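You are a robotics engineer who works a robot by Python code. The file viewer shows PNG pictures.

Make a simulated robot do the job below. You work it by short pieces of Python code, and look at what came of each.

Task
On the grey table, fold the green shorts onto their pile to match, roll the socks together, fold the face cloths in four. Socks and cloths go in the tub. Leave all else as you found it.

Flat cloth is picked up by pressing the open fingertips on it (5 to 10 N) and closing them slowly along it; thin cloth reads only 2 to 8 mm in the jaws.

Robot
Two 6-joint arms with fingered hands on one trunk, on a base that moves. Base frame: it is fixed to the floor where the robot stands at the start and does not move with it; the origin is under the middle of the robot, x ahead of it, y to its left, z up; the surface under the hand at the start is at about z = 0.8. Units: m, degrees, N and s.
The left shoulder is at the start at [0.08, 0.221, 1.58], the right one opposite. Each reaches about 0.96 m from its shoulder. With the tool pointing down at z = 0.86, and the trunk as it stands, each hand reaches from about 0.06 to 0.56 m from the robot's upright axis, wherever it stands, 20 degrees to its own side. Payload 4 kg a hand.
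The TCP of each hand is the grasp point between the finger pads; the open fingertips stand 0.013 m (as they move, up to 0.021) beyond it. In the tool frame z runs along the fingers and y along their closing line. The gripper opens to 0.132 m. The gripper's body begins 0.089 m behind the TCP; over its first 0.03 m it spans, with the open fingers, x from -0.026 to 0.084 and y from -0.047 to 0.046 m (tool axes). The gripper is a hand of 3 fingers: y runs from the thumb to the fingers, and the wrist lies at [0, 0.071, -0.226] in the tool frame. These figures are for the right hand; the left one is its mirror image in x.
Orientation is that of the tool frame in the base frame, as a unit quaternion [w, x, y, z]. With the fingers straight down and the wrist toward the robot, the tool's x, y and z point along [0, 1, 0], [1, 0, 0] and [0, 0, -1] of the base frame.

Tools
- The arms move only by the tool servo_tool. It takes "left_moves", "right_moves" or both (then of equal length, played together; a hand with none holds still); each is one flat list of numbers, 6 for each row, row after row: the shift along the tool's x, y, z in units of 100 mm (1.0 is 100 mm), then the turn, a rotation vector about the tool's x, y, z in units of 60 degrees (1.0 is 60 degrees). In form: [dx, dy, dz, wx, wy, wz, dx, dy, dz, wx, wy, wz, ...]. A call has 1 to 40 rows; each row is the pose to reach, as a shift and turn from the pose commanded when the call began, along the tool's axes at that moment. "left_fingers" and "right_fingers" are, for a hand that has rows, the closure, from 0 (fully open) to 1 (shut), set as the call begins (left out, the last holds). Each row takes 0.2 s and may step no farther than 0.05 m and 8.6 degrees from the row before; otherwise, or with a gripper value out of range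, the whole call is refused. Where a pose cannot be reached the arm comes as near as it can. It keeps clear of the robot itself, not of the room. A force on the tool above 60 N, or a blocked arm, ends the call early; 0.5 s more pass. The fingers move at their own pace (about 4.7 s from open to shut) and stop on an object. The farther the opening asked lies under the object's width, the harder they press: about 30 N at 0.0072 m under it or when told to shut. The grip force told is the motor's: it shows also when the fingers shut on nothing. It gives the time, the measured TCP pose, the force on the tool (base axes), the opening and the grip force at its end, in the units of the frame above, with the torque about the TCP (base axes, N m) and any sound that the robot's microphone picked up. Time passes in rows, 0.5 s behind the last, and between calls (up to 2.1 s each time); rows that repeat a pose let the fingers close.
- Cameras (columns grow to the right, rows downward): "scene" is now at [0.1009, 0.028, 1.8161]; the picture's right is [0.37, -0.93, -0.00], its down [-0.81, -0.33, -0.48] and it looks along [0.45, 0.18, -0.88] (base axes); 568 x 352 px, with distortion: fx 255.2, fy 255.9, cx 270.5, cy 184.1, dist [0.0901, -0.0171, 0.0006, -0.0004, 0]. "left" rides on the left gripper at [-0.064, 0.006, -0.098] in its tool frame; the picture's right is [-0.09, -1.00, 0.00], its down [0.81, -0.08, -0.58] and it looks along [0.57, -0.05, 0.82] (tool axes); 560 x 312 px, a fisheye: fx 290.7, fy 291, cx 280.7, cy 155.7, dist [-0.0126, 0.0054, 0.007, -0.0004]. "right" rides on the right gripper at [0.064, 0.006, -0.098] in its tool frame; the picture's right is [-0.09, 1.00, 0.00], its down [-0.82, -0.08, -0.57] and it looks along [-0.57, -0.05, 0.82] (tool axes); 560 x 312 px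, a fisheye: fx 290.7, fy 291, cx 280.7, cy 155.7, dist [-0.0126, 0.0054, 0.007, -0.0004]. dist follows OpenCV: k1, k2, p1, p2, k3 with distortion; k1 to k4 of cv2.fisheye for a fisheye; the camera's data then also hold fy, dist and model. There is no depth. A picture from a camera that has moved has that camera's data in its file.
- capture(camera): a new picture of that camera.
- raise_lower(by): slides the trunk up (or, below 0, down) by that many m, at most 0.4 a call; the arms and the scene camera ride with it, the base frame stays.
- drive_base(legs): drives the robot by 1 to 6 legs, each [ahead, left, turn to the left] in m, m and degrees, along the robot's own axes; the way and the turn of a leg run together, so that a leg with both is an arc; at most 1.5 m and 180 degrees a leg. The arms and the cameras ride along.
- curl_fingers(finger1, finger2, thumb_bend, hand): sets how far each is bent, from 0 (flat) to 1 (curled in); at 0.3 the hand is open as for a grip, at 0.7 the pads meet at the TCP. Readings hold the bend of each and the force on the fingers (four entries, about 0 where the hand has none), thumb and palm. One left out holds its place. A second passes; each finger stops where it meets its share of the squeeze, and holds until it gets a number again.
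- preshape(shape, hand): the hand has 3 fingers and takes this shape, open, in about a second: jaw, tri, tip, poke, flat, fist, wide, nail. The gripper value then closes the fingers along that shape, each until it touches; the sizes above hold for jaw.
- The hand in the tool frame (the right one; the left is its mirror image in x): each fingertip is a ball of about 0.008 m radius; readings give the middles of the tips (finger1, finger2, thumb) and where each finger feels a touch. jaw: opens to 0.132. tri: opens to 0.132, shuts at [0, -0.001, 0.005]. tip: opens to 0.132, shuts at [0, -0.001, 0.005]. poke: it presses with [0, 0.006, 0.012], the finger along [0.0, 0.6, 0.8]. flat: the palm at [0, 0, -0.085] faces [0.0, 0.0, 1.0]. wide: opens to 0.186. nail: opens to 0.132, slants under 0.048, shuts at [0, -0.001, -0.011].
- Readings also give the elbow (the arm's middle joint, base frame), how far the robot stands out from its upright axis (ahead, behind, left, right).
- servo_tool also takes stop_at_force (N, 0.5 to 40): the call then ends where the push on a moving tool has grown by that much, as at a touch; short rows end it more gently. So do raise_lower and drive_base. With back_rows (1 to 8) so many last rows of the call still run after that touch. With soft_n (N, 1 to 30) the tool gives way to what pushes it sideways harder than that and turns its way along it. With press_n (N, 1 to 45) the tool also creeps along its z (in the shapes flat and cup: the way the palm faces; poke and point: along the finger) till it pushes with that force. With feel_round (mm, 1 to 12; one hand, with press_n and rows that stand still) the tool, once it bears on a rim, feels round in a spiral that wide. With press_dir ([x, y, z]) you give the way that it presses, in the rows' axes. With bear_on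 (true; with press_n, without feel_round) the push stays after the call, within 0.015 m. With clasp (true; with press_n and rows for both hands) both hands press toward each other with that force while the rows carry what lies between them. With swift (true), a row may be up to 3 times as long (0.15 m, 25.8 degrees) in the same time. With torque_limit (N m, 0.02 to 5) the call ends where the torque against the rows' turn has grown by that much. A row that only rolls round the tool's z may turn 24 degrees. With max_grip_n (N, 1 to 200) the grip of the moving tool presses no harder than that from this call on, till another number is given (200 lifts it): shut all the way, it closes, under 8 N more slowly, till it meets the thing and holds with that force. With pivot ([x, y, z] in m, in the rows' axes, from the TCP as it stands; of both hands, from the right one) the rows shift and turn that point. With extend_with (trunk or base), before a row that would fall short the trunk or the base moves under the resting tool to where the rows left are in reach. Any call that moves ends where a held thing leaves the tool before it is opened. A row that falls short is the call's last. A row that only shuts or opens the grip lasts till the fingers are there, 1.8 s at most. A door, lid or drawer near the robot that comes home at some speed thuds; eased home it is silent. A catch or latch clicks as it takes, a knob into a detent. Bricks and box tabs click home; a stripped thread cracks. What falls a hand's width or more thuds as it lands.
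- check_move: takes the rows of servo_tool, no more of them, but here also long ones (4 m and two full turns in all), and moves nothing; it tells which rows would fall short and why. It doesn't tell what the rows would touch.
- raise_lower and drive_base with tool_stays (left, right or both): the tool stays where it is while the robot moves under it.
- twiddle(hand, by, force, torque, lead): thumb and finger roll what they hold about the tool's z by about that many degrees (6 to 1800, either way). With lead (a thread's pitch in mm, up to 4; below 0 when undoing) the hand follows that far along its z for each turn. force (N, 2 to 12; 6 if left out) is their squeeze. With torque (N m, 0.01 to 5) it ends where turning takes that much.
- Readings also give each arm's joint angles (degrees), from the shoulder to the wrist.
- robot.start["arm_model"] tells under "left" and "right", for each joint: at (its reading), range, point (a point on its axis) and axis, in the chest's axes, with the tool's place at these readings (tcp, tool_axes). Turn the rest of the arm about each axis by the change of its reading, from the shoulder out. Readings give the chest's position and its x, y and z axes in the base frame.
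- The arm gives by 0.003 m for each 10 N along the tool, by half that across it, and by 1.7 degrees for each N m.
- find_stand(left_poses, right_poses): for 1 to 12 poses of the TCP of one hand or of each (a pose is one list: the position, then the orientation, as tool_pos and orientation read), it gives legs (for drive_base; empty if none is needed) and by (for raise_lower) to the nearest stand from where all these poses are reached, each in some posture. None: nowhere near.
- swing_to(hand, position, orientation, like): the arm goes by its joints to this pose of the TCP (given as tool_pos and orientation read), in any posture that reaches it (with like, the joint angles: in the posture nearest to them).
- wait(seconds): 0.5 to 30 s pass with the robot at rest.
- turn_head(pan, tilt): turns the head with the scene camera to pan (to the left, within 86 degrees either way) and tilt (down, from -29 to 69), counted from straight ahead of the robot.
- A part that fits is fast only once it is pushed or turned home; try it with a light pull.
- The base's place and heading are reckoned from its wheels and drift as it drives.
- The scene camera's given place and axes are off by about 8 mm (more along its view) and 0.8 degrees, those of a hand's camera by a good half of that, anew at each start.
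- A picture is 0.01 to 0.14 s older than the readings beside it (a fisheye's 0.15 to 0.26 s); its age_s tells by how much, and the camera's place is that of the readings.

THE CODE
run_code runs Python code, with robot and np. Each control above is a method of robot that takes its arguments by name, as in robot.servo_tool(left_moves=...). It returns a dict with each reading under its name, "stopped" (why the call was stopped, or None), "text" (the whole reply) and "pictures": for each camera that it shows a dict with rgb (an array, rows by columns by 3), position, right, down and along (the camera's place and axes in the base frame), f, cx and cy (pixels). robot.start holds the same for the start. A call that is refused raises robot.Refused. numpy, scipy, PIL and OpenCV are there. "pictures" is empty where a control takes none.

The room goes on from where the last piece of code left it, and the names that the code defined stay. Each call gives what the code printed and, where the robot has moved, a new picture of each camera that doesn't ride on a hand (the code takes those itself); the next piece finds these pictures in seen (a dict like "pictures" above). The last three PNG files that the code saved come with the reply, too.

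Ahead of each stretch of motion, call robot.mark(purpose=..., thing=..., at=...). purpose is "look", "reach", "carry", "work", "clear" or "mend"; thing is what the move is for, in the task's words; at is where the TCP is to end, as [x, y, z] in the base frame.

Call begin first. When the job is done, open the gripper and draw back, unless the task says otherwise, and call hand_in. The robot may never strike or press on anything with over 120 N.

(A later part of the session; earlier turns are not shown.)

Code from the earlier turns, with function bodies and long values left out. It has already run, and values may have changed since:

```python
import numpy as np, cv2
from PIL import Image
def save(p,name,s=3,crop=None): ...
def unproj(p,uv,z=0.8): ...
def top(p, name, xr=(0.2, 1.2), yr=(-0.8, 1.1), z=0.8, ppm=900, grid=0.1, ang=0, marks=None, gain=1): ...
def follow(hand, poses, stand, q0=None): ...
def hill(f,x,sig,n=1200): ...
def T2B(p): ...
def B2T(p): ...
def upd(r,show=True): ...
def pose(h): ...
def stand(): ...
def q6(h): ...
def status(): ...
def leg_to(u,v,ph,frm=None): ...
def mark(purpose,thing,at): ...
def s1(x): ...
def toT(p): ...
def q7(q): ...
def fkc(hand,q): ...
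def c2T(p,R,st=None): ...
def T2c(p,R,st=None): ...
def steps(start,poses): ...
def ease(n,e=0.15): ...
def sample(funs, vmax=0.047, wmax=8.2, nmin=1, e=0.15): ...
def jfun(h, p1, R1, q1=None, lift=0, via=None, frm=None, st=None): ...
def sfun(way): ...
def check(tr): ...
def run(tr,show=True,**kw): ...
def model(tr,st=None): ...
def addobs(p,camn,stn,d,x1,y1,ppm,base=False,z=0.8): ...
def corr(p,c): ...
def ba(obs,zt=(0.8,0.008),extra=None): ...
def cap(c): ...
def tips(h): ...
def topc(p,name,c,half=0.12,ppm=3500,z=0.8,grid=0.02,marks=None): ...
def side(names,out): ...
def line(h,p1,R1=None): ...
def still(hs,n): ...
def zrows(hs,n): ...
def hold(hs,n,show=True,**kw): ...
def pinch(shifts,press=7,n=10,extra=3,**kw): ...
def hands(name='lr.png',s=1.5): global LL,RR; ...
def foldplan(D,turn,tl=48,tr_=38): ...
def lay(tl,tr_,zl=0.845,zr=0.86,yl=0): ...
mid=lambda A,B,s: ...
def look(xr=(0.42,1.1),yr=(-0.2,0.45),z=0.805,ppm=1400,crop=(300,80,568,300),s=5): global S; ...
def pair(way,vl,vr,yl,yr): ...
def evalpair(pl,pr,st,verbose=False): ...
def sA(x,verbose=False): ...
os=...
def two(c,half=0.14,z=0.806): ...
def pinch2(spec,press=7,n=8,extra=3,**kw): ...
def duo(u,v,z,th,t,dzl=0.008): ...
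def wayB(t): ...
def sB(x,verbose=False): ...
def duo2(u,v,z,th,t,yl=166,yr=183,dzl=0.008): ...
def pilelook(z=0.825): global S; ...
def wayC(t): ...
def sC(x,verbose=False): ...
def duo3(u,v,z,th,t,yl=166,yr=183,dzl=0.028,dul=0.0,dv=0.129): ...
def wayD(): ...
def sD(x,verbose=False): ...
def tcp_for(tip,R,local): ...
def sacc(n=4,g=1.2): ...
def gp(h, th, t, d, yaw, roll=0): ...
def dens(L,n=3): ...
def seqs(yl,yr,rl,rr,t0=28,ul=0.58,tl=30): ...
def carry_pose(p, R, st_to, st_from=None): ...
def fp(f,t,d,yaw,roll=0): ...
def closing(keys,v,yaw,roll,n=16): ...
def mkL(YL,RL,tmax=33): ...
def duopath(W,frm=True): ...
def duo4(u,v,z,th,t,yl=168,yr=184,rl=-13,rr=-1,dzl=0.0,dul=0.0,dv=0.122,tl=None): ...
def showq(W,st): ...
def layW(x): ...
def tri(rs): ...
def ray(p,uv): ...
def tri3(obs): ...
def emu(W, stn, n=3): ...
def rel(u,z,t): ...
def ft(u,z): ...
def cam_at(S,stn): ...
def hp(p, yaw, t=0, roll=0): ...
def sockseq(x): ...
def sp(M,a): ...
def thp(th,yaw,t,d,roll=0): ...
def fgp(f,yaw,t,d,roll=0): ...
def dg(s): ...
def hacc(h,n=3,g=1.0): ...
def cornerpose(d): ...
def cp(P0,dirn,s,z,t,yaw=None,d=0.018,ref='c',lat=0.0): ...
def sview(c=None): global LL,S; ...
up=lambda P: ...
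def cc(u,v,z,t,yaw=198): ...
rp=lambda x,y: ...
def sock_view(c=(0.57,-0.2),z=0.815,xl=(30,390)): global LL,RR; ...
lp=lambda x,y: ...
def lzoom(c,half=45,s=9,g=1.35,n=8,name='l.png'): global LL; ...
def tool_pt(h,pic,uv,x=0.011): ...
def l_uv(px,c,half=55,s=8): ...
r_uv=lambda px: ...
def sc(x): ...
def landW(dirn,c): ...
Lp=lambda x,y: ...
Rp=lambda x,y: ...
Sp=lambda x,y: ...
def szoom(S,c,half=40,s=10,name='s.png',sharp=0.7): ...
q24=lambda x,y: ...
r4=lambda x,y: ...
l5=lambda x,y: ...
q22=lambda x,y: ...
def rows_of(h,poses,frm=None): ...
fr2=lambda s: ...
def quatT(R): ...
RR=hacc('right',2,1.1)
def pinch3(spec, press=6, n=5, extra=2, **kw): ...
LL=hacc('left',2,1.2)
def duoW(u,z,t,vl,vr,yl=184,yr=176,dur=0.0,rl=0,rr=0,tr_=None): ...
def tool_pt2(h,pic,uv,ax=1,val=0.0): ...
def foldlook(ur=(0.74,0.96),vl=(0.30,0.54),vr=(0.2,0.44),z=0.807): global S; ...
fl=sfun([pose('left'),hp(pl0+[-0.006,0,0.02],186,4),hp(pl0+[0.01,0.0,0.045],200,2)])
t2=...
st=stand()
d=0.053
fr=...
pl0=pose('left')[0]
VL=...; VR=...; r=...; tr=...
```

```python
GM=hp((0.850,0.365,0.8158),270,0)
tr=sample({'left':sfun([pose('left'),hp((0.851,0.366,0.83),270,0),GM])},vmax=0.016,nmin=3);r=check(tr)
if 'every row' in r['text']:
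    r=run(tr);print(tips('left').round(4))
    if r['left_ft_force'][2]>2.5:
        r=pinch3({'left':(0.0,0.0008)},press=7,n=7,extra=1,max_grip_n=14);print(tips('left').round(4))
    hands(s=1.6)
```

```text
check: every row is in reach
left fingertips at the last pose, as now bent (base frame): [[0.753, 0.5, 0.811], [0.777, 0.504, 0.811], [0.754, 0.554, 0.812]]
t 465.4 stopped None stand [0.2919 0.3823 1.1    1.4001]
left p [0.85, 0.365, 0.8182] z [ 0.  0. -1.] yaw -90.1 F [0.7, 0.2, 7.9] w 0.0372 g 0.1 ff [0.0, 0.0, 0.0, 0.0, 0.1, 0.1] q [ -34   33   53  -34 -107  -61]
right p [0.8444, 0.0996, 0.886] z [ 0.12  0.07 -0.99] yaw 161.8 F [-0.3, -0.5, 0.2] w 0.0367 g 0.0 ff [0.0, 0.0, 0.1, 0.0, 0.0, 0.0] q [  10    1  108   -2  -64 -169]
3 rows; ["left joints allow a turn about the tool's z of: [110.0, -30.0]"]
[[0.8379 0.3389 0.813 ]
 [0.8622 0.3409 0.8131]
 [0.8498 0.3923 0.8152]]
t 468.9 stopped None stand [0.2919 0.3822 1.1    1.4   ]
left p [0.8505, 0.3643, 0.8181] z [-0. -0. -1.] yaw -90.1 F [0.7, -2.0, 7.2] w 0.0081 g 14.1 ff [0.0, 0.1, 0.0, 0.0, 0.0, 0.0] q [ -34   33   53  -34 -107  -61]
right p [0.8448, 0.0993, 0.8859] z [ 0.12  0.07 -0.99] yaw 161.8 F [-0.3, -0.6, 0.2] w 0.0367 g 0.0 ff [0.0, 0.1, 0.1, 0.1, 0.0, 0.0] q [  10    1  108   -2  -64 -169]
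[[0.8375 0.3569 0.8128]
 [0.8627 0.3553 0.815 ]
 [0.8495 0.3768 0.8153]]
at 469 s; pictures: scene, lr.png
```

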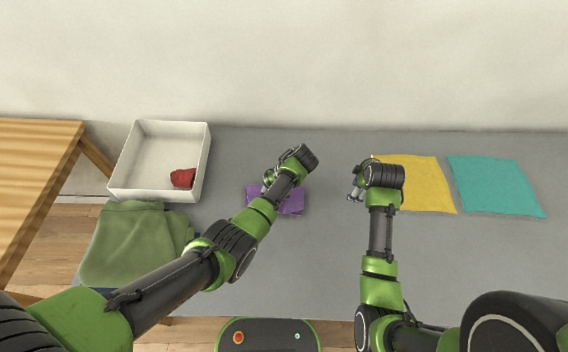

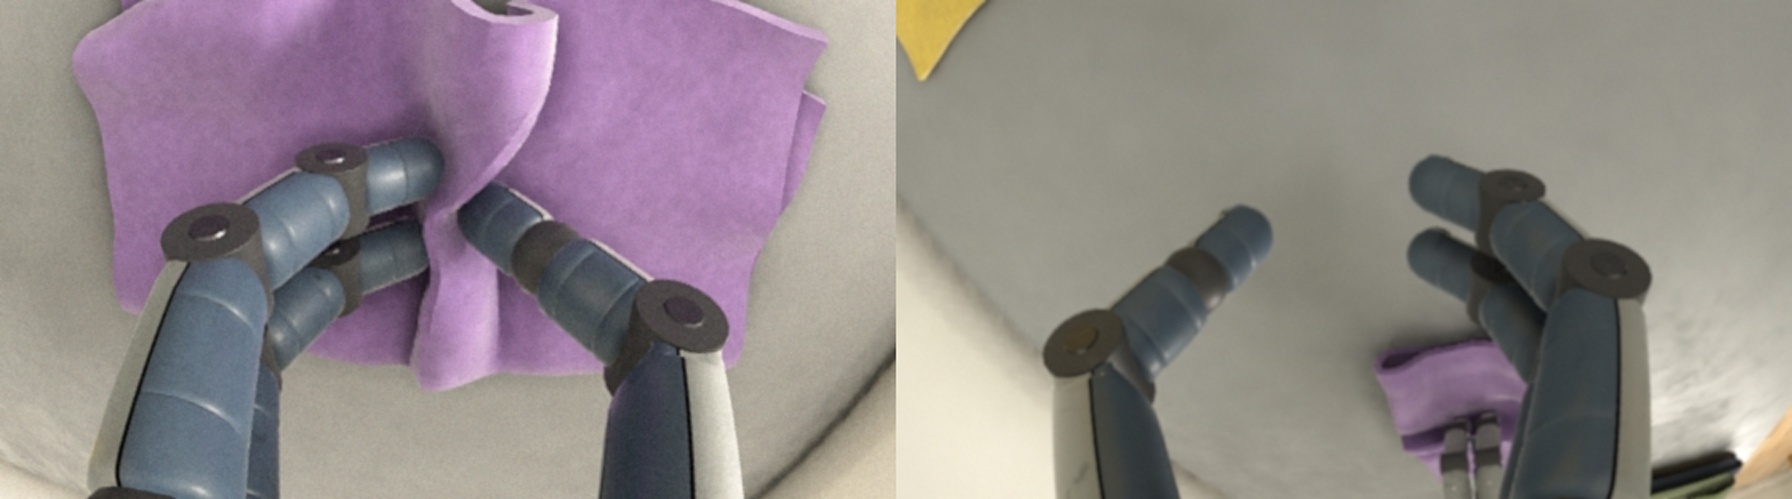

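```python
W=[pose('left'),cc(0.85,0.366,0.86,-6,270),cc(0.852,0.37,0.91,-15,267),cc(0.86,0.385,0.955,-15,255)]
tr=sample({'left':sfun(W)},vmax=0.024,wmax=7);model(tr);r=check(tr)
if 'every row' in r['text']:
    mark('work','purple face cloth',W[-1][0]);r=run(tr)
    hands(s=1.6);S=sacc(2,1.1);SZ=szoom(S,(0.86,0.385,0.89),45,9)
```

```text
left 7 margin -0.8 (array([ -33.,   28.,   58.,  -33., -116.,  -92.]), array([ -26.,   32.,   85.,  -26., -108.,  -64.])) zmin 0.834
check: left hand would fall short: row 6 (row 6: joint 5 at its end (1 is at the shoulder); short by 0.013 m and 3.0 degrees; the last pose is in reach with the trunk moved by 0.05 m; with extend_with the robot looks for a place from which the rows are in reach)
left fingertips at the last pose, as now bent (base frame): [[0.752, 0.543, 0.954], [0.776, 0.541, 0.956], [0.765, 0.563, 0.951]]
at 469 s; pictures: scene
```

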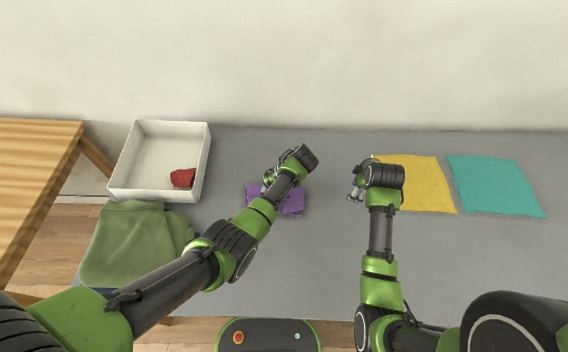

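```python
W=[pose('left'),cc(0.85,0.366,0.86,-6,269),cc(0.854,0.374,0.91,-14,260),cc(0.865,0.395,0.955,-13,242)]
tr=sample({'left':sfun(W)},vmax=0.024,wmax=7);model(tr);r=check(tr)
if 'every row' in r['text']:
    mark('work','purple face cloth',W[-1][0]);r=run(tr)
    hands(s=1.6);S=sacc(2,1.1);SZ=szoom(S,(0.86,0.385,0.89),45,9)
```

```text
left 8 margin 2.5 (array([ -33.,   28.,   57.,  -34., -112., -105.]), array([ -25.,   32.,   85.,  -27., -108.,  -64.])) zmin 0.832
check: every row is in reach
left fingertips at the last pose, as now bent (base frame): [[0.754, 0.556, 0.954], [0.777, 0.549, 0.956], [0.771, 0.573, 0.951]]
t 471.1 stopped None stand [0.2919 0.3822 1.1    1.4   ]
left p [0.8647, 0.3974, 0.9573] z [-0.11 -0.2  -0.97] yaw -118.1 F [1.2, -0.7, -0.6] w 0.0074 g 14.2 ff [0.0, 0.1, 0.1, 0.0, 0.0, 0.0] q [ -26   28   87  -29 -110 -104]
right p [0.8451, 0.0995, 0.8859] z [ 0.11  0.07 -0.99] yaw 161.8 F [-0.9, -0.6, 0.4] w 0.0367 g 0.0 ff [0.0, 0.0, 0.1, 0.0, 0.1, 0.0] q [  10    1  108   -2  -64 -169]
8 rows; ["left joints allow a turn about the tool's z of: [70.0, -10.0]"]
at 473 s; pictures: scene, lr.png, s.png
```

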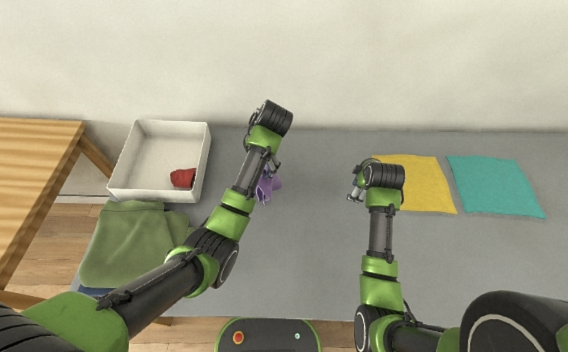

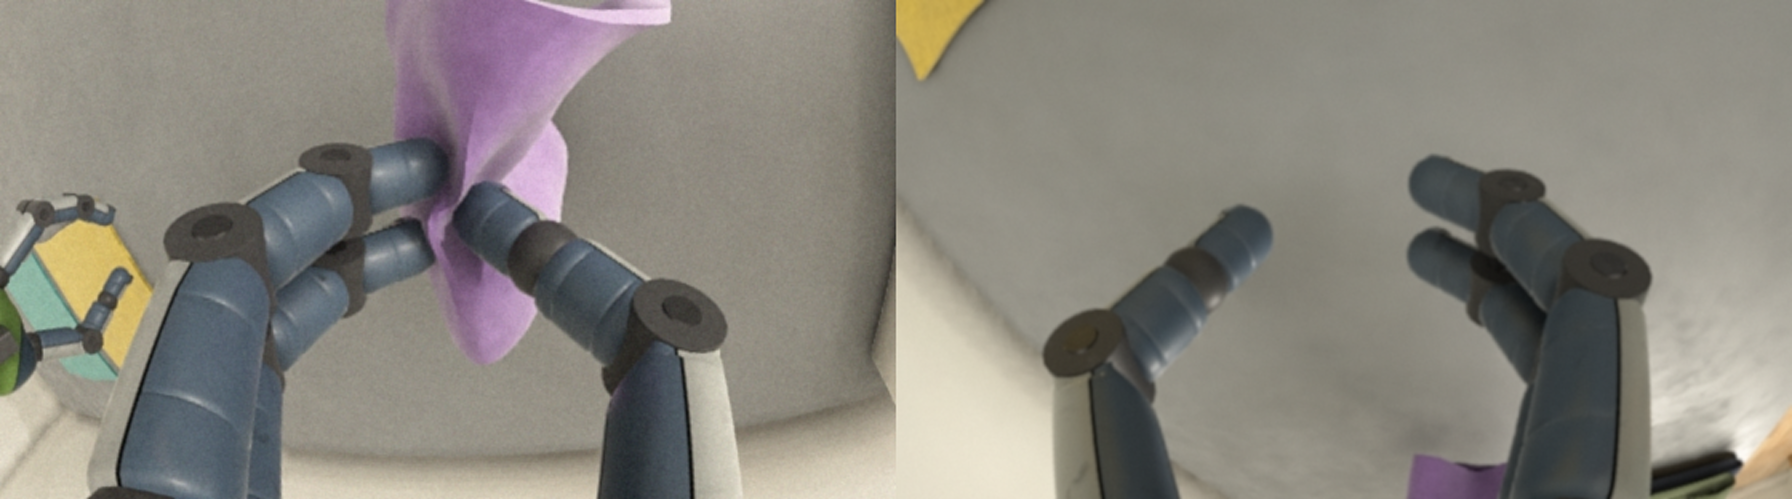

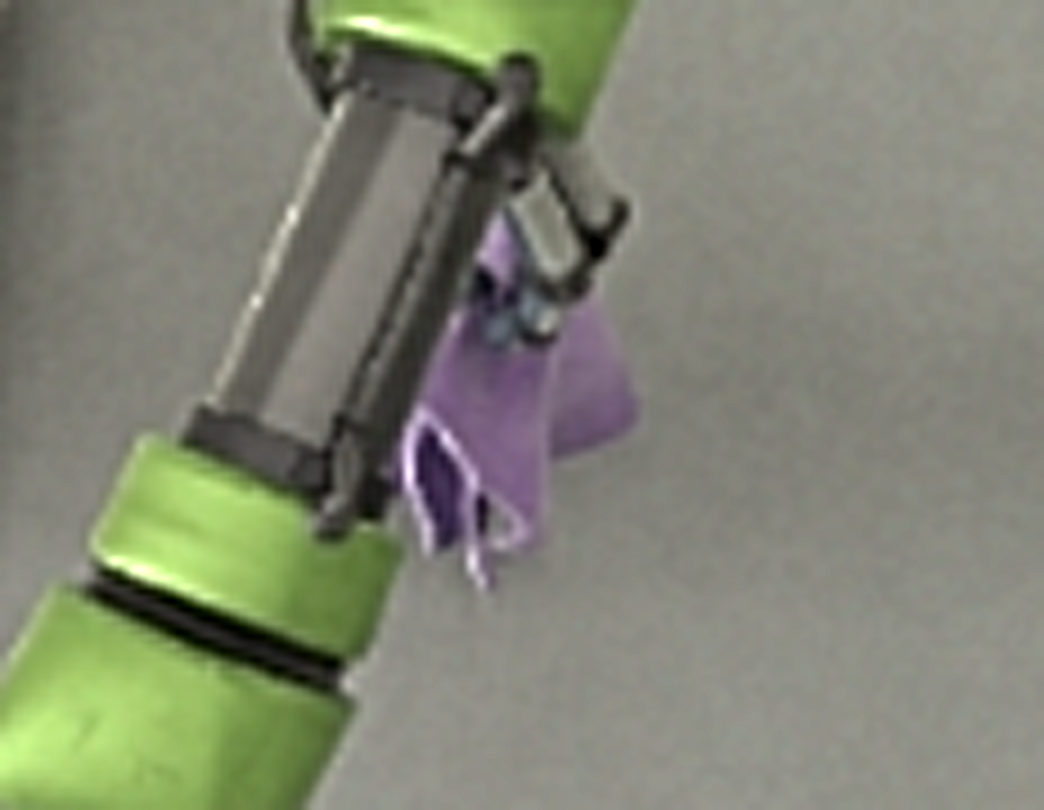

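```python
def ccr(u,v,z,t,yaw,roll=0):
    R=hp((0,0,0),yaw,t,roll)[1];return tcp_for((u,v,z),R,[0,0,0.0045]),R
st=stand()
for cz in(1.30,1.34):
  for u in(1.0,1.025):
    for roll in(0,-8,-14):
        L=[ccr(u,0.875,0.99,10,268,roll),ccr(u,0.875,0.925,20,270,roll),ccr(u,0.82,0.87,27,270,roll),ccr(u,0.77,0.83,28,270,roll),ccr(u,0.755,0.835,12,270,roll),ccr(u,0.755,0.95,5,265,roll)]
        m,Q,C=follow('left',L,np.r_[st[:3],cz],np.array([10,40,70,-20,-100,-100]))
        print(cz,u,roll,round(m,1),None if Q is None else (Q[:,2].round().tolist(),Q[:,4].round().tolist()))
print(hp((0,0,0),270,0,-10)[1][:,2])
```

```text
1.3 1.0 0 14.9 ([59.0, 53.0, 47.0, 37.0, 48.0, 65.0], [-93.0, -87.0, -87.0, -88.0, -89.0, -99.0])
1.3 1.0 -8 18.8 ([70.0, 65.0, 60.0, 53.0, 60.0, 75.0], [-90.0, -83.0, -83.0, -85.0, -87.0, -96.0])
1.3 1.0 -14 21.6 ([77.0, 72.0, 67.0, 61.0, 68.0, 82.0], [-88.0, -80.0, -79.0, -81.0, -83.0, -93.0])
1.3 1.025 0 -99 None
1.3 1.025 -8 18.7 ([62.0, 56.0, 49.0, 41.0, 50.0, 67.0], [-88.0, -81.0, -81.0, -83.0, -84.0, -94.0])
1.3 1.025 -14 23.9 ([69.0, 64.0, 58.0, 51.0, 59.0, 74.0], [-86.0, -78.0, -78.0, -79.0, -81.0, -91.0])
1.34 1.0 0 -99 None
1.34 1.0 -8 21.0 ([68.0, 60.0, 52.0, 43.0, 53.0, 72.0], [-87.0, -80.0, -80.0, -82.0, -82.0, -92.0])
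1.34 1.0 -14 25.6 ([74.0, 68.0, 60.0, 53.0, 61.0, 79.0], [-84.0, -76.0, -76.0, -78.0, -79.0, -89.0])
1.34 1.025 0 -99 None
1.34 1.025 -8 2.2 ([59.0, 50.0, 40.0, 24.0, 42.0, 64.0], [-84.0, -78.0, -78.0, -79.0, -79.0, -90.0])
1.34 1.025 -14 19.0 ([67.0, 59.0, 51.0, 41.0, 52.0, 71.0], [-82.0, -75.0, -75.0, -76.0, -77.0, -87.0])
[ 0.1736 -0.     -0.9848]
at 473 s; pictures: none, as the robot has not moved
```

```python
UT=1.02
W=[pose('left'),ccr(0.90,0.47,1.03,-3,238,-3),ccr(0.97,0.66,1.055,8,250,-6),ccr(UT,0.862,1.045,20,268,-7)]
PRup=hp((0.93,0.20,1.0),172,4,0)
tr=sample({'left':sfun(W),'right':line('right',*PRup)},vmax=0.04,wmax=7);model(tr);r=check(tr)
if 'every row' in r['text']:
    mark('carry','purple face cloth',(UT,0.77,0.83));r=run(tr)
    r=upd(robot.raise_lower(by=-0.09))
    LL=hacc('left',2,1.0);save(LL,'l.png',2.2);S=sacc(2,0.9);SZ=szoom(S,(1.0,0.8,0.85),55,7)
```

```text
left 15 margin 3.8 (array([ -25.,   29.,   61.,  -56., -111., -122.]), array([   9.,   46.,   94.,  -31.,  -83., -107.])) zmin 0.974
right 15 margin 3.9 (array([  -5.,    3.,  103.,  -10.,  -80., -168.]), array([   8.,   21.,  108.,   -3.,  -65., -167.])) zmin 0.892
armdist 0.193
check: every row is in reach
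left fingertips at the last pose, as now bent (base frame): [[0.816, 1.04, 1.042], [0.84, 1.041, 1.045], [0.825, 1.058, 1.051]]
right fingertips at the last pose, as now bent (base frame): [[0.845, 0.368, 0.993], [0.845, 0.392, 0.993], [0.899, 0.383, 0.998]]
t 477.2 stopped None stand [0.2919 0.3822 1.1    1.4   ]
left p [1.0186, 0.86, 1.0494] z [ 0.14  0.33 -0.93] yaw -91.9 F [2.0, -1.8, 1.1] w 0.0074 g 13.7 ff [0.0, 0.0, 0.0, 0.1, 0.1, 0.0] q [   9   44   65  -56  -85 -108]
right p [0.9293, 0.2004, 0.9996] z [ 0.08 -0.01 -1.  ] yaw 171.9 F [-0.2, -0.1, 0.2] w 0.0367 g 0.2 ff [0.0, 0.0, 0.0, 0.1, 0.0, 0.0] q [  -5   20  104   -9  -81 -168]
15 rows; ["left joints allow a turn about the tool's z of: [60.0, -80.0]", "right joints allow a turn about the tool's z of: [80.0, 0.0]"]
t 479.3 stopped None stand [0.2919 0.3822 1.1    1.31  ]
left p [1.0183, 0.8601, 0.9599] z [ 0.14  0.33 -0.93] yaw -91.9 F [2.1, -0.7, 0.4] w 0.0074 g 14.4 ff [0.0, 0.0, 0.1, 0.0, 0.1, 0.0] q [   9   44   65  -56  -85 -108]
right p [0.9292, 0.1999, 0.9107] z [ 0.07 -0.01 -1.  ] yaw 171.9 F [0.1, 0.4, 0.1] w 0.0367 g 0.1 ff [0.0, 0.1, 0.0, 0.0, 0.0, 0.0] q [  -4   20  104   -9  -81 -168]
at 480 s; pictures: scene, l.png, s.png
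```

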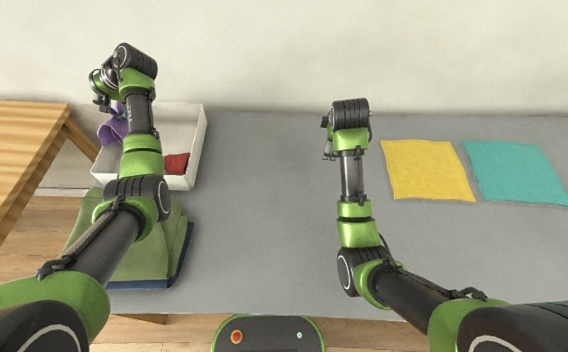

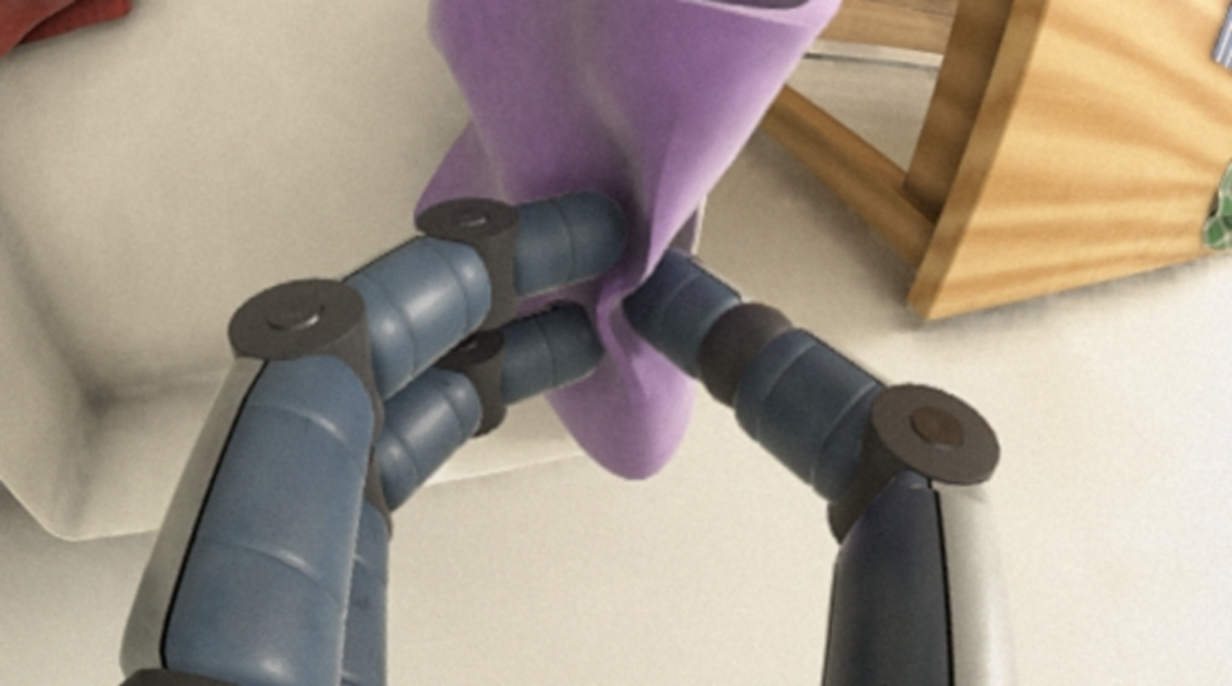

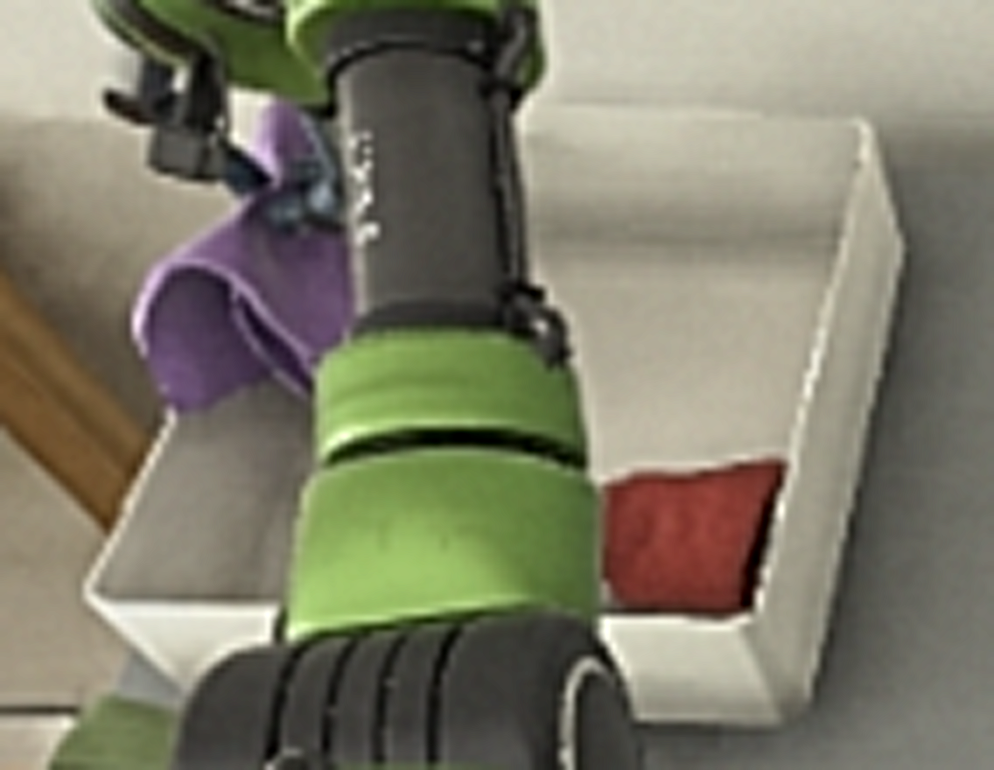

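```python
W=[pose('left'),ccr(UT,0.842,0.955,21,269,-7),ccr(UT,0.838,0.928,22,270,-7),ccr(UT,0.812,0.893,22,270,-7)]
tr=sample({'left':sfun(W)},vmax=0.016,wmax=7);r=check(tr)
if 'every row' in r['text']:
    r=run(tr)
    LL=hacc('left',2,1.0);save(LL,'l.png',2.2);S=sacc(2,0.9);SZ=szoom(S,(1.0,0.8,0.85),55,7)
```

```text
check: every row is in reach
left fingertips at the last pose, as now bent (base frame): [[0.827, 0.993, 0.89], [0.851, 0.994, 0.892], [0.835, 1.01, 0.898]]
t 481.6 stopped None stand [0.2919 0.3822 1.1    1.31  ]
left p [1.0195, 0.8105, 0.8961] z [ 0.12  0.37 -0.92] yaw -90.0 F [1.7, -1.7, 0.8] w 0.0074 g 14.1 ff [0.1, 0.0, 0.1, 0.0, 0.0, 0.0] q [  4  43  57 -61 -85 -96]
right p [0.9294, 0.2, 0.9101] z [ 0.07 -0.01 -1.  ] yaw 171.9 F [0.3, -0.3, 0.2] w 0.0367 g 0.2 ff [0.0, 0.1, 0.0, 0.1, 0.0, 0.1] q [  -5   20  104   -9  -81 -168]
6 rows; ["left joints allow a turn about the tool's z of: [60.0, -50.0]"]
at 482 s; pictures: scene, l.png, s.png
```

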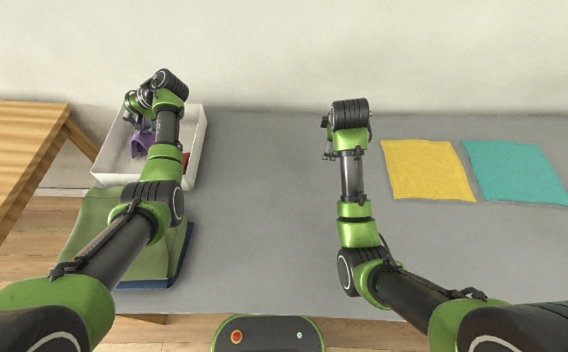

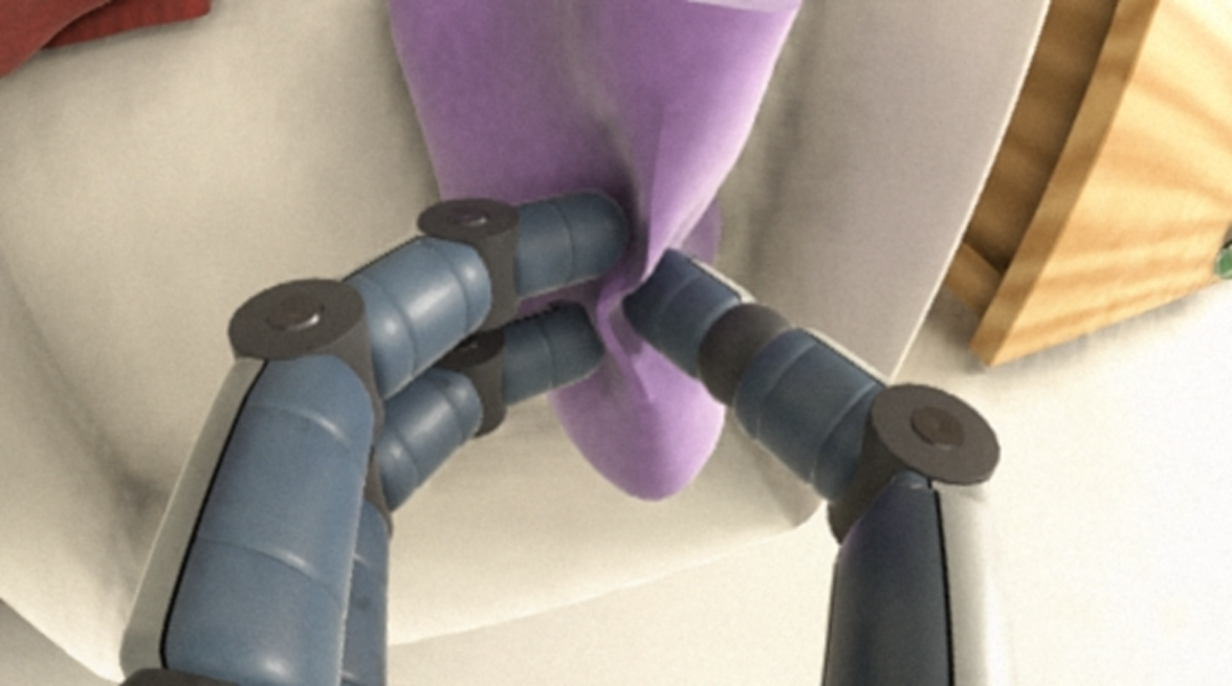

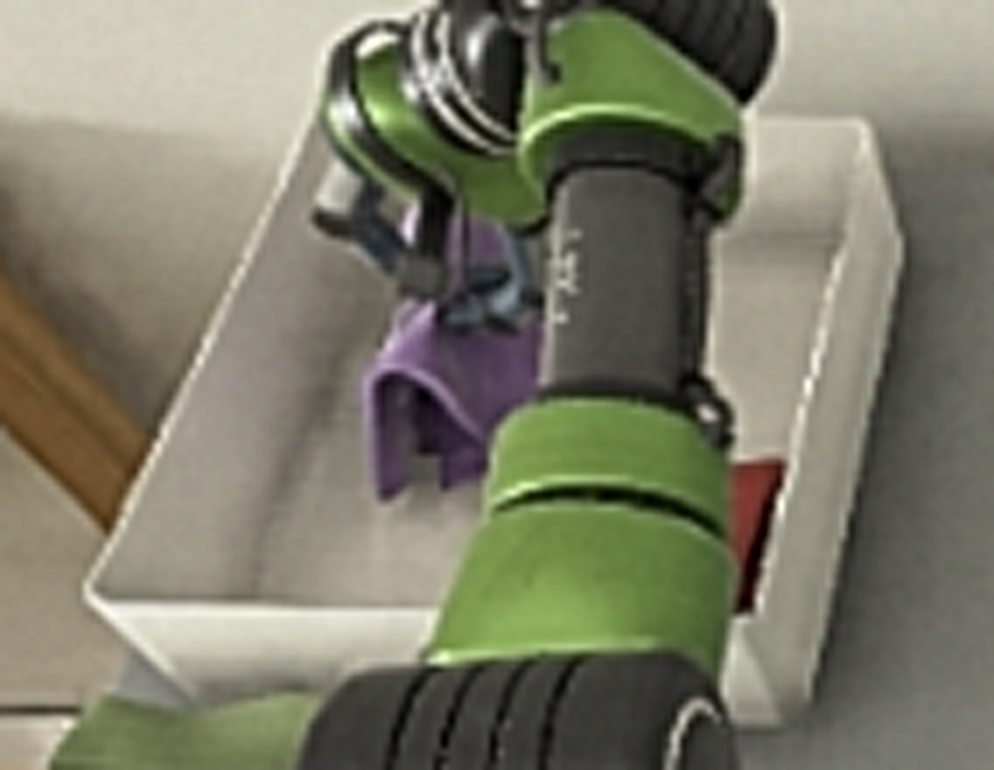

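```python
status()
```

```text
t 481.6 stopped None stand [0.2919 0.3822 1.1    1.31  ]
left p [1.0195, 0.8105, 0.8961] z [ 0.12  0.37 -0.92] yaw -90.0 F [1.7, -1.7, 0.8] w 0.0074 g 14.1 ff [0.1, 0.0, 0.1, 0.0, 0.0, 0.0] q [  4  43  57 -61 -85 -96]
right p [0.9294, 0.2, 0.9101] z [ 0.07 -0.01 -1.  ] yaw 171.9 F [0.3, -0.3, 0.2] w 0.0367 g 0.2 ff [0.0, 0.1, 0.0, 0.1, 0.0, 0.1] q [  -5   20  104   -9  -81 -168]
at 482 s; pictures: none, as the robot has not moved
```

```python
S=sacc(6,1.2)
m=szoom(S,(1.0,0.8,0.85),half=50,s=9,name='s.png')
LL=hacc('left',5,1.3)
Image.fromarray(cv2.resize(LL['rgb'],None,fx=2.2,fy=2.2,interpolation=cv2.INTER_CUBIC)).save('l.png')
Image.fromarray(cv2.resize(S['rgb'],None,fx=2,fy=2,interpolation=cv2.INTER_CUBIC)).save('sc.png')
print(tips('left'))
```

```text
[[1.008  0.808  0.89  ]
 [1.0315 0.8041 0.8918]
 [1.0201 0.8224 0.8986]]
at 482 s; pictures: s.png, l.png, sc.png
```

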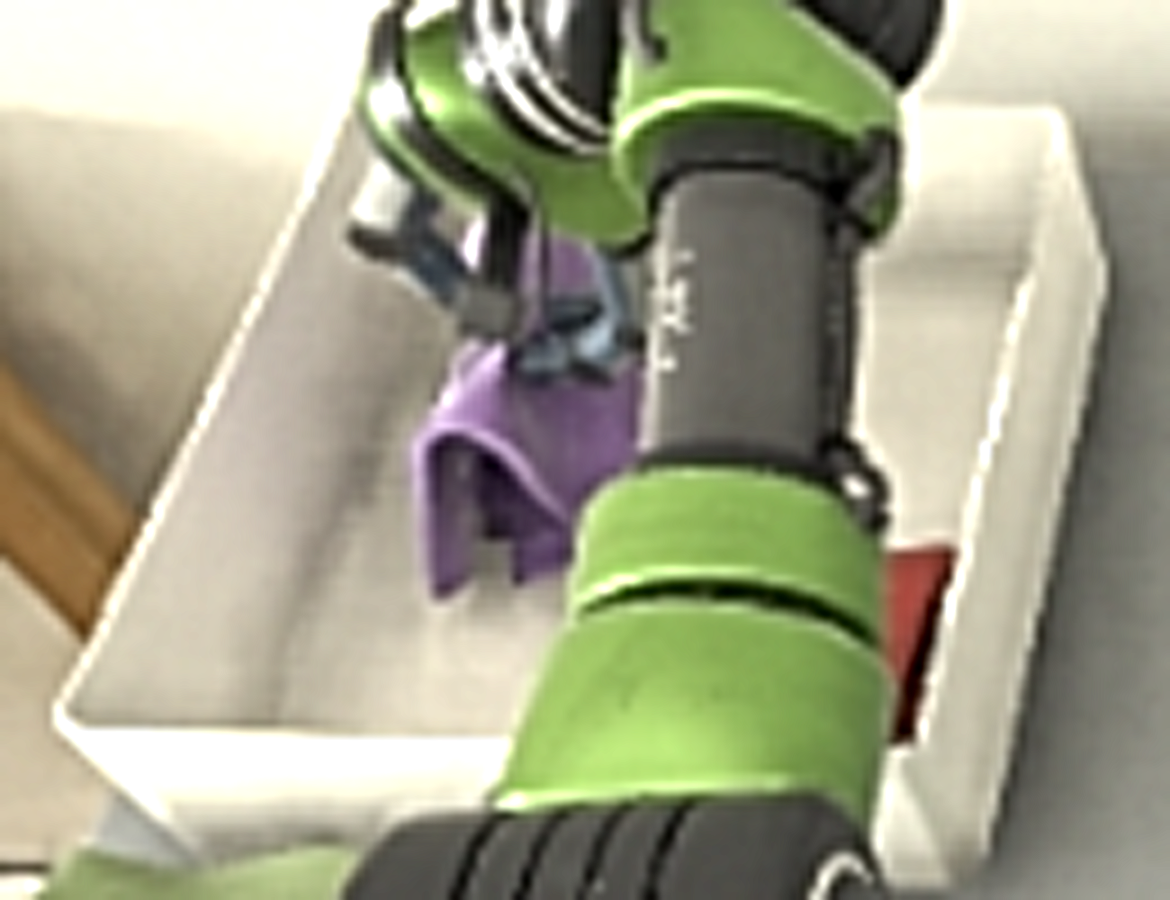

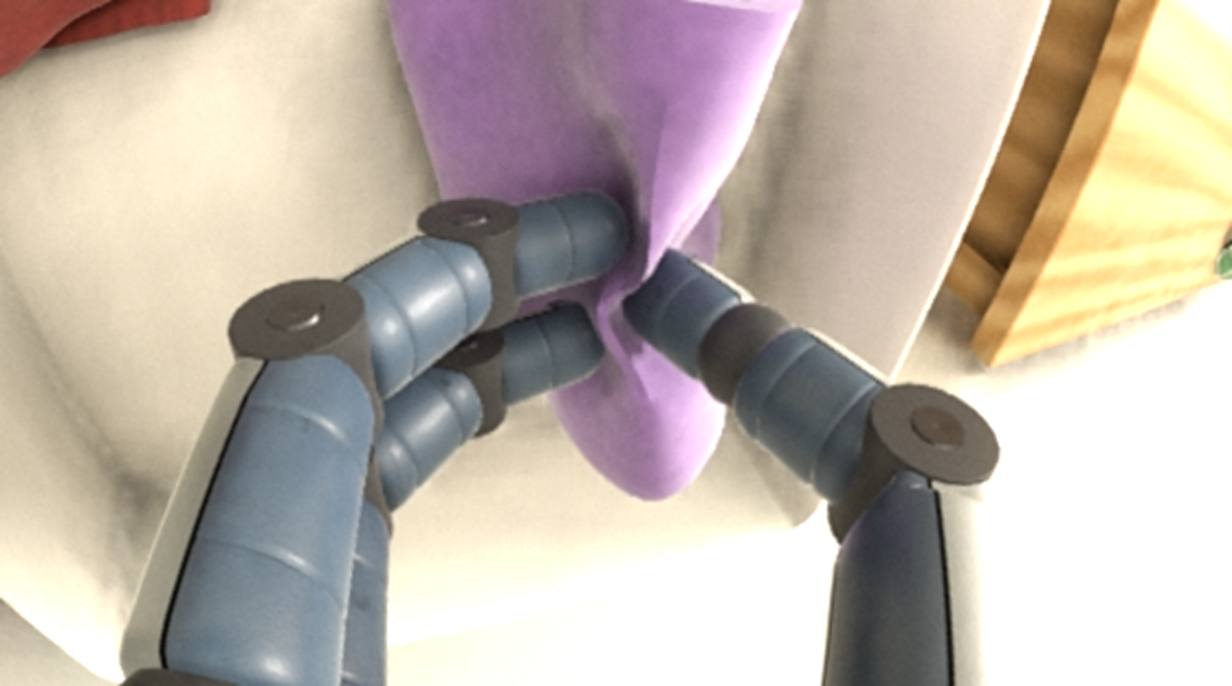

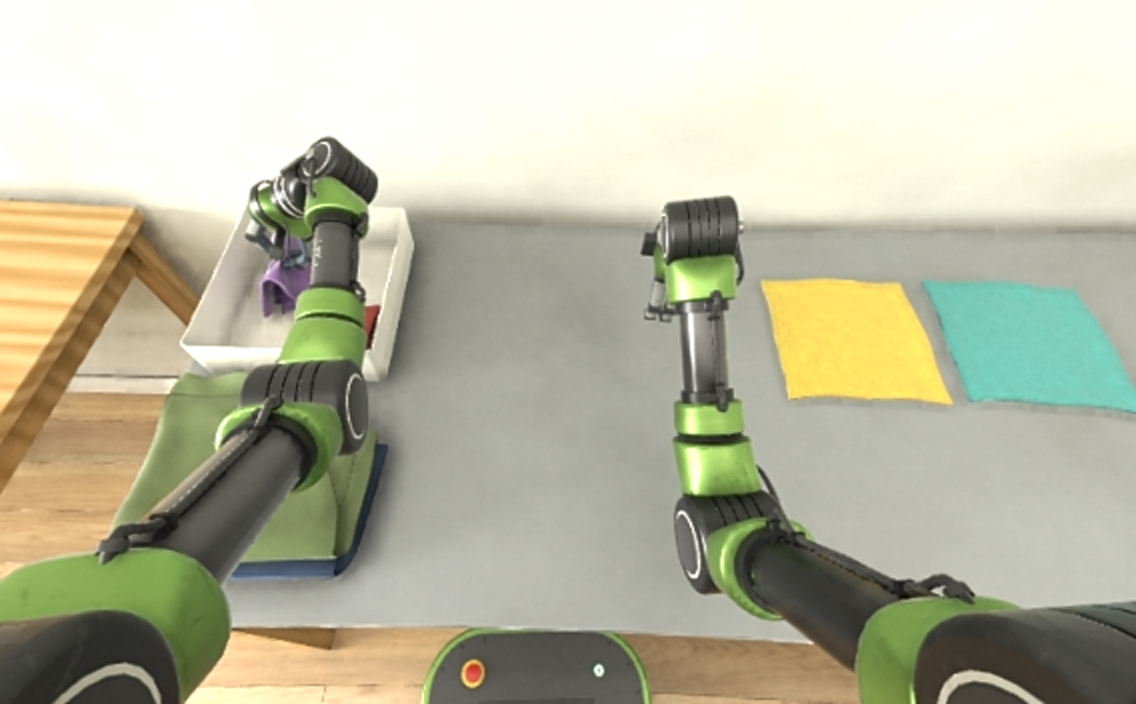

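```python
way=[pose('left'),ccr(1.02,0.795,0.876,22,270,-7),ccr(1.02,0.778,0.858,22,270,-7)]
tr=sample({'left':sfun(way)},vmax=0.012)
c=check(tr);print('every row' in c['text'])
mark('carry','purple face cloth',way[-1][0])
r=run(tr)
S=sacc(6,1.2)
m=szoom(S,(1.0,0.8,0.85),half=50,s=9,name='s.png')
LL=hacc('left',5,1.3)
Image.fromarray(cv2.resize(LL['rgb'],None,fx=2.2,fy=2.2,interpolation=cv2.INTER_CUBIC)).save('l.png')
```

```text
check: every row is in reach
left fingertips at the last pose, as now bent (base frame): [[0.834, 0.959, 0.856], [0.858, 0.961, 0.859], [0.842, 0.976, 0.864]]
True
t 483.8 stopped None stand [0.2919 0.3822 1.1    1.31  ]
left p [1.0195, 0.7762, 0.862] z [ 0.12  0.37 -0.92] yaw -89.9 F [2.0, -0.5, 0.4] w 0.0074 g 14.0 ff [0.1, 0.1, 0.0, 0.0, 0.1, 0.0] q [  1  42  53 -62 -85 -90]
right p [0.9294, 0.1999, 0.91] z [ 0.07 -0.01 -1.  ] yaw 171.9 F [0.5, 0.2, 0.3] w 0.0367 g 0.1 ff [0.0, 0.0, 0.1, 0.1, 0.0, 0.0] q [  -5   20  104   -9  -81 -168]
5 rows; ["left joints allow a turn about the tool's z of: [70.0, -40.0]"]
at 484 s; pictures: scene, s.png, l.png
```

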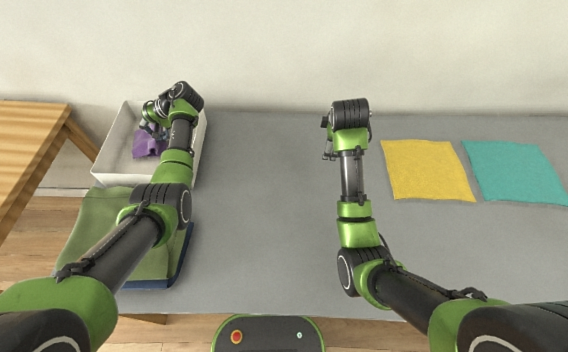

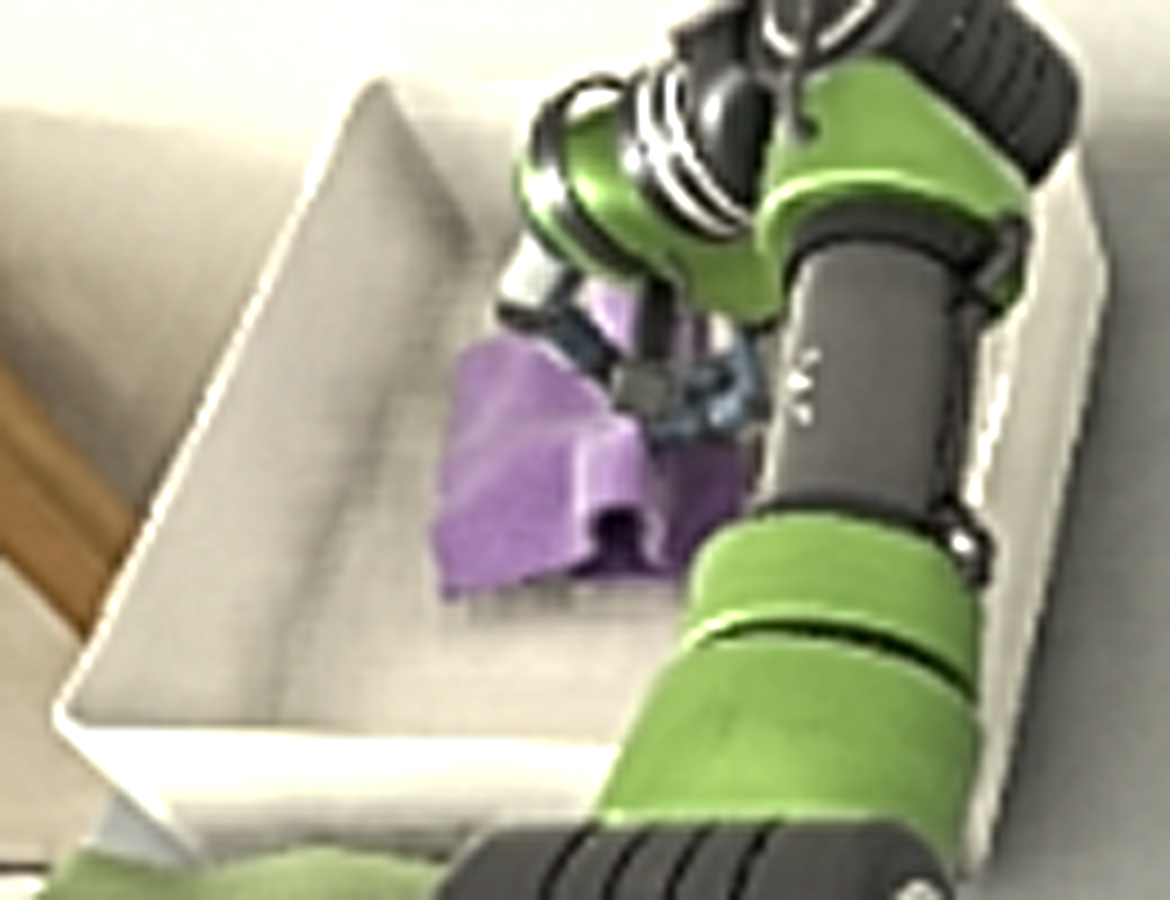

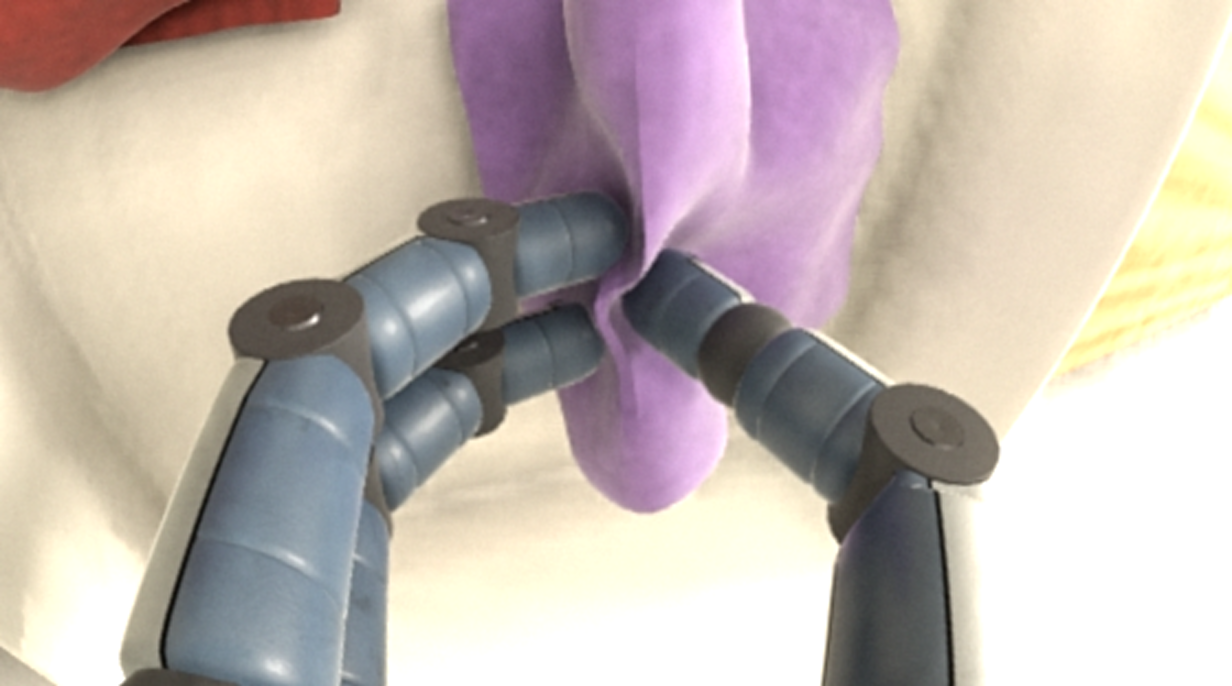

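```python
for px,py in [(450,10),(470,120),(490,195),(895,40),(850,300),(565,10),(745,60),(640,510)]:
    for z in (0.808,0.825,0.845):
        print((px,py),z,np.round(unproj(LL,[[px/2.2,py/2.2]],z)[0],3),end=' | ')
    print()
for px,py in [(440,598),(430,540),(460,355),(570,578),(680,578),(745,450),(740,510),(615,510)]:
    for z in (0.808,0.825,0.845):
        print((px,py),z,np.round(unproj(S,m(px,py),z)[0],3),end=' | ')
    print()
RR=hacc('right',4,1.2)
Image.fromarray(cv2.resize(RR['rgb'],None,fx=2.2,fy=2.2,interpolation=cv2.INTER_CUBIC)).save('r.png')
S=sacc(10,1.25)
m=szoom(S,(0.99,0.78,0.83),half=24,s=20,name='s.png')
LL=hacc('left',8,1.2)
Image.fromarray(cv2.resize(LL['rgb'][0:170,170:430],None,fx=5,fy=5,interpolation=cv2.INTER_CUBIC)).save('l.png')
```

```text
(450, 10) 0.808 [0.98  0.757 0.808] | (450, 10) 0.825 [0.976 0.755 0.825] | (450, 10) 0.845 [0.972 0.752 0.845] | 
(470, 120) 0.808 [1.006 0.761 0.808] | (470, 120) 0.825 [0.999 0.758 0.825] | (470, 120) 0.845 [0.991 0.755 0.845] | 
(490, 195) 0.808 [1.027 0.765 0.808] | (490, 195) 0.825 [1.017 0.762 0.825] | (490, 195) 0.845 [1.006 0.758 0.845] | 
(895, 40) 0.808 [0.984 0.882 0.808] | (895, 40) 0.825 [0.98  0.864 0.825] | (895, 40) 0.845 [0.975 0.843 0.845] | 
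(850, 300) 0.808 [1.087 0.901 0.808] | (850, 300) 0.825 [1.069 0.88  0.825] | (850, 300) 0.845 [1.049 0.856 0.845] | 
(565, 10) 0.808 [0.982 0.782 0.808] | (565, 10) 0.825 [0.977 0.777 0.825] | (565, 10) 0.845 [0.973 0.77  0.845] | 
(745, 60) 0.808 [0.994 0.83  0.808] | (745, 60) 0.825 [0.988 0.819 0.825] | (745, 60) 0.845 [0.982 0.805 0.845] | 
(640, 510) 0.808 [1.192 0.825 0.808] | (640, 510) 0.825 [1.162 0.814 0.825] | (640, 510) 0.845 [1.126 0.802 0.845] | 
(440, 598) 0.808 [0.962 0.866 0.808] | (440, 598) 0.825 [0.949 0.855 0.825] | (440, 598) 0.845 [0.934 0.842 0.845] | 
(430, 540) 0.808 [0.991 0.877 0.808] | (430, 540) 0.825 [0.977 0.866 0.825] | (430, 540) 0.845 [0.961 0.853 0.845] | 
(460, 355) 0.808 [1.088 0.891 0.808] | (460, 355) 0.825 [1.072 0.88  0.825] | (460, 355) 0.845 [1.054 0.866 0.845] | 
(570, 578) 0.808 [0.973 0.82  0.808] | (570, 578) 0.825 [0.96  0.81  0.825] | (570, 578) 0.845 [0.944 0.799 0.845] | 
(680, 578) 0.808 [0.974 0.779 0.808] | (680, 578) 0.825 [0.961 0.77  0.825] | (680, 578) 0.845 [0.945 0.759 0.845] | 
(745, 450) 0.808 [1.04  0.767 0.808] | (745, 450) 0.825 [1.025 0.758 0.825] | (745, 450) 0.845 [1.008 0.748 0.845] | 
(740, 510) 0.808 [1.008 0.763 0.808] | (740, 510) 0.825 [0.995 0.754 0.825] | (740, 510) 0.845 [0.978 0.744 0.845] | 
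(615, 510) 0.808 [1.007 0.811 0.808] | (615, 510) 0.825 [0.994 0.801 0.825] | (615, 510) 0.845 [0.977 0.79  0.845] |
at 484 s; pictures: r.png, s.png, l.png
```

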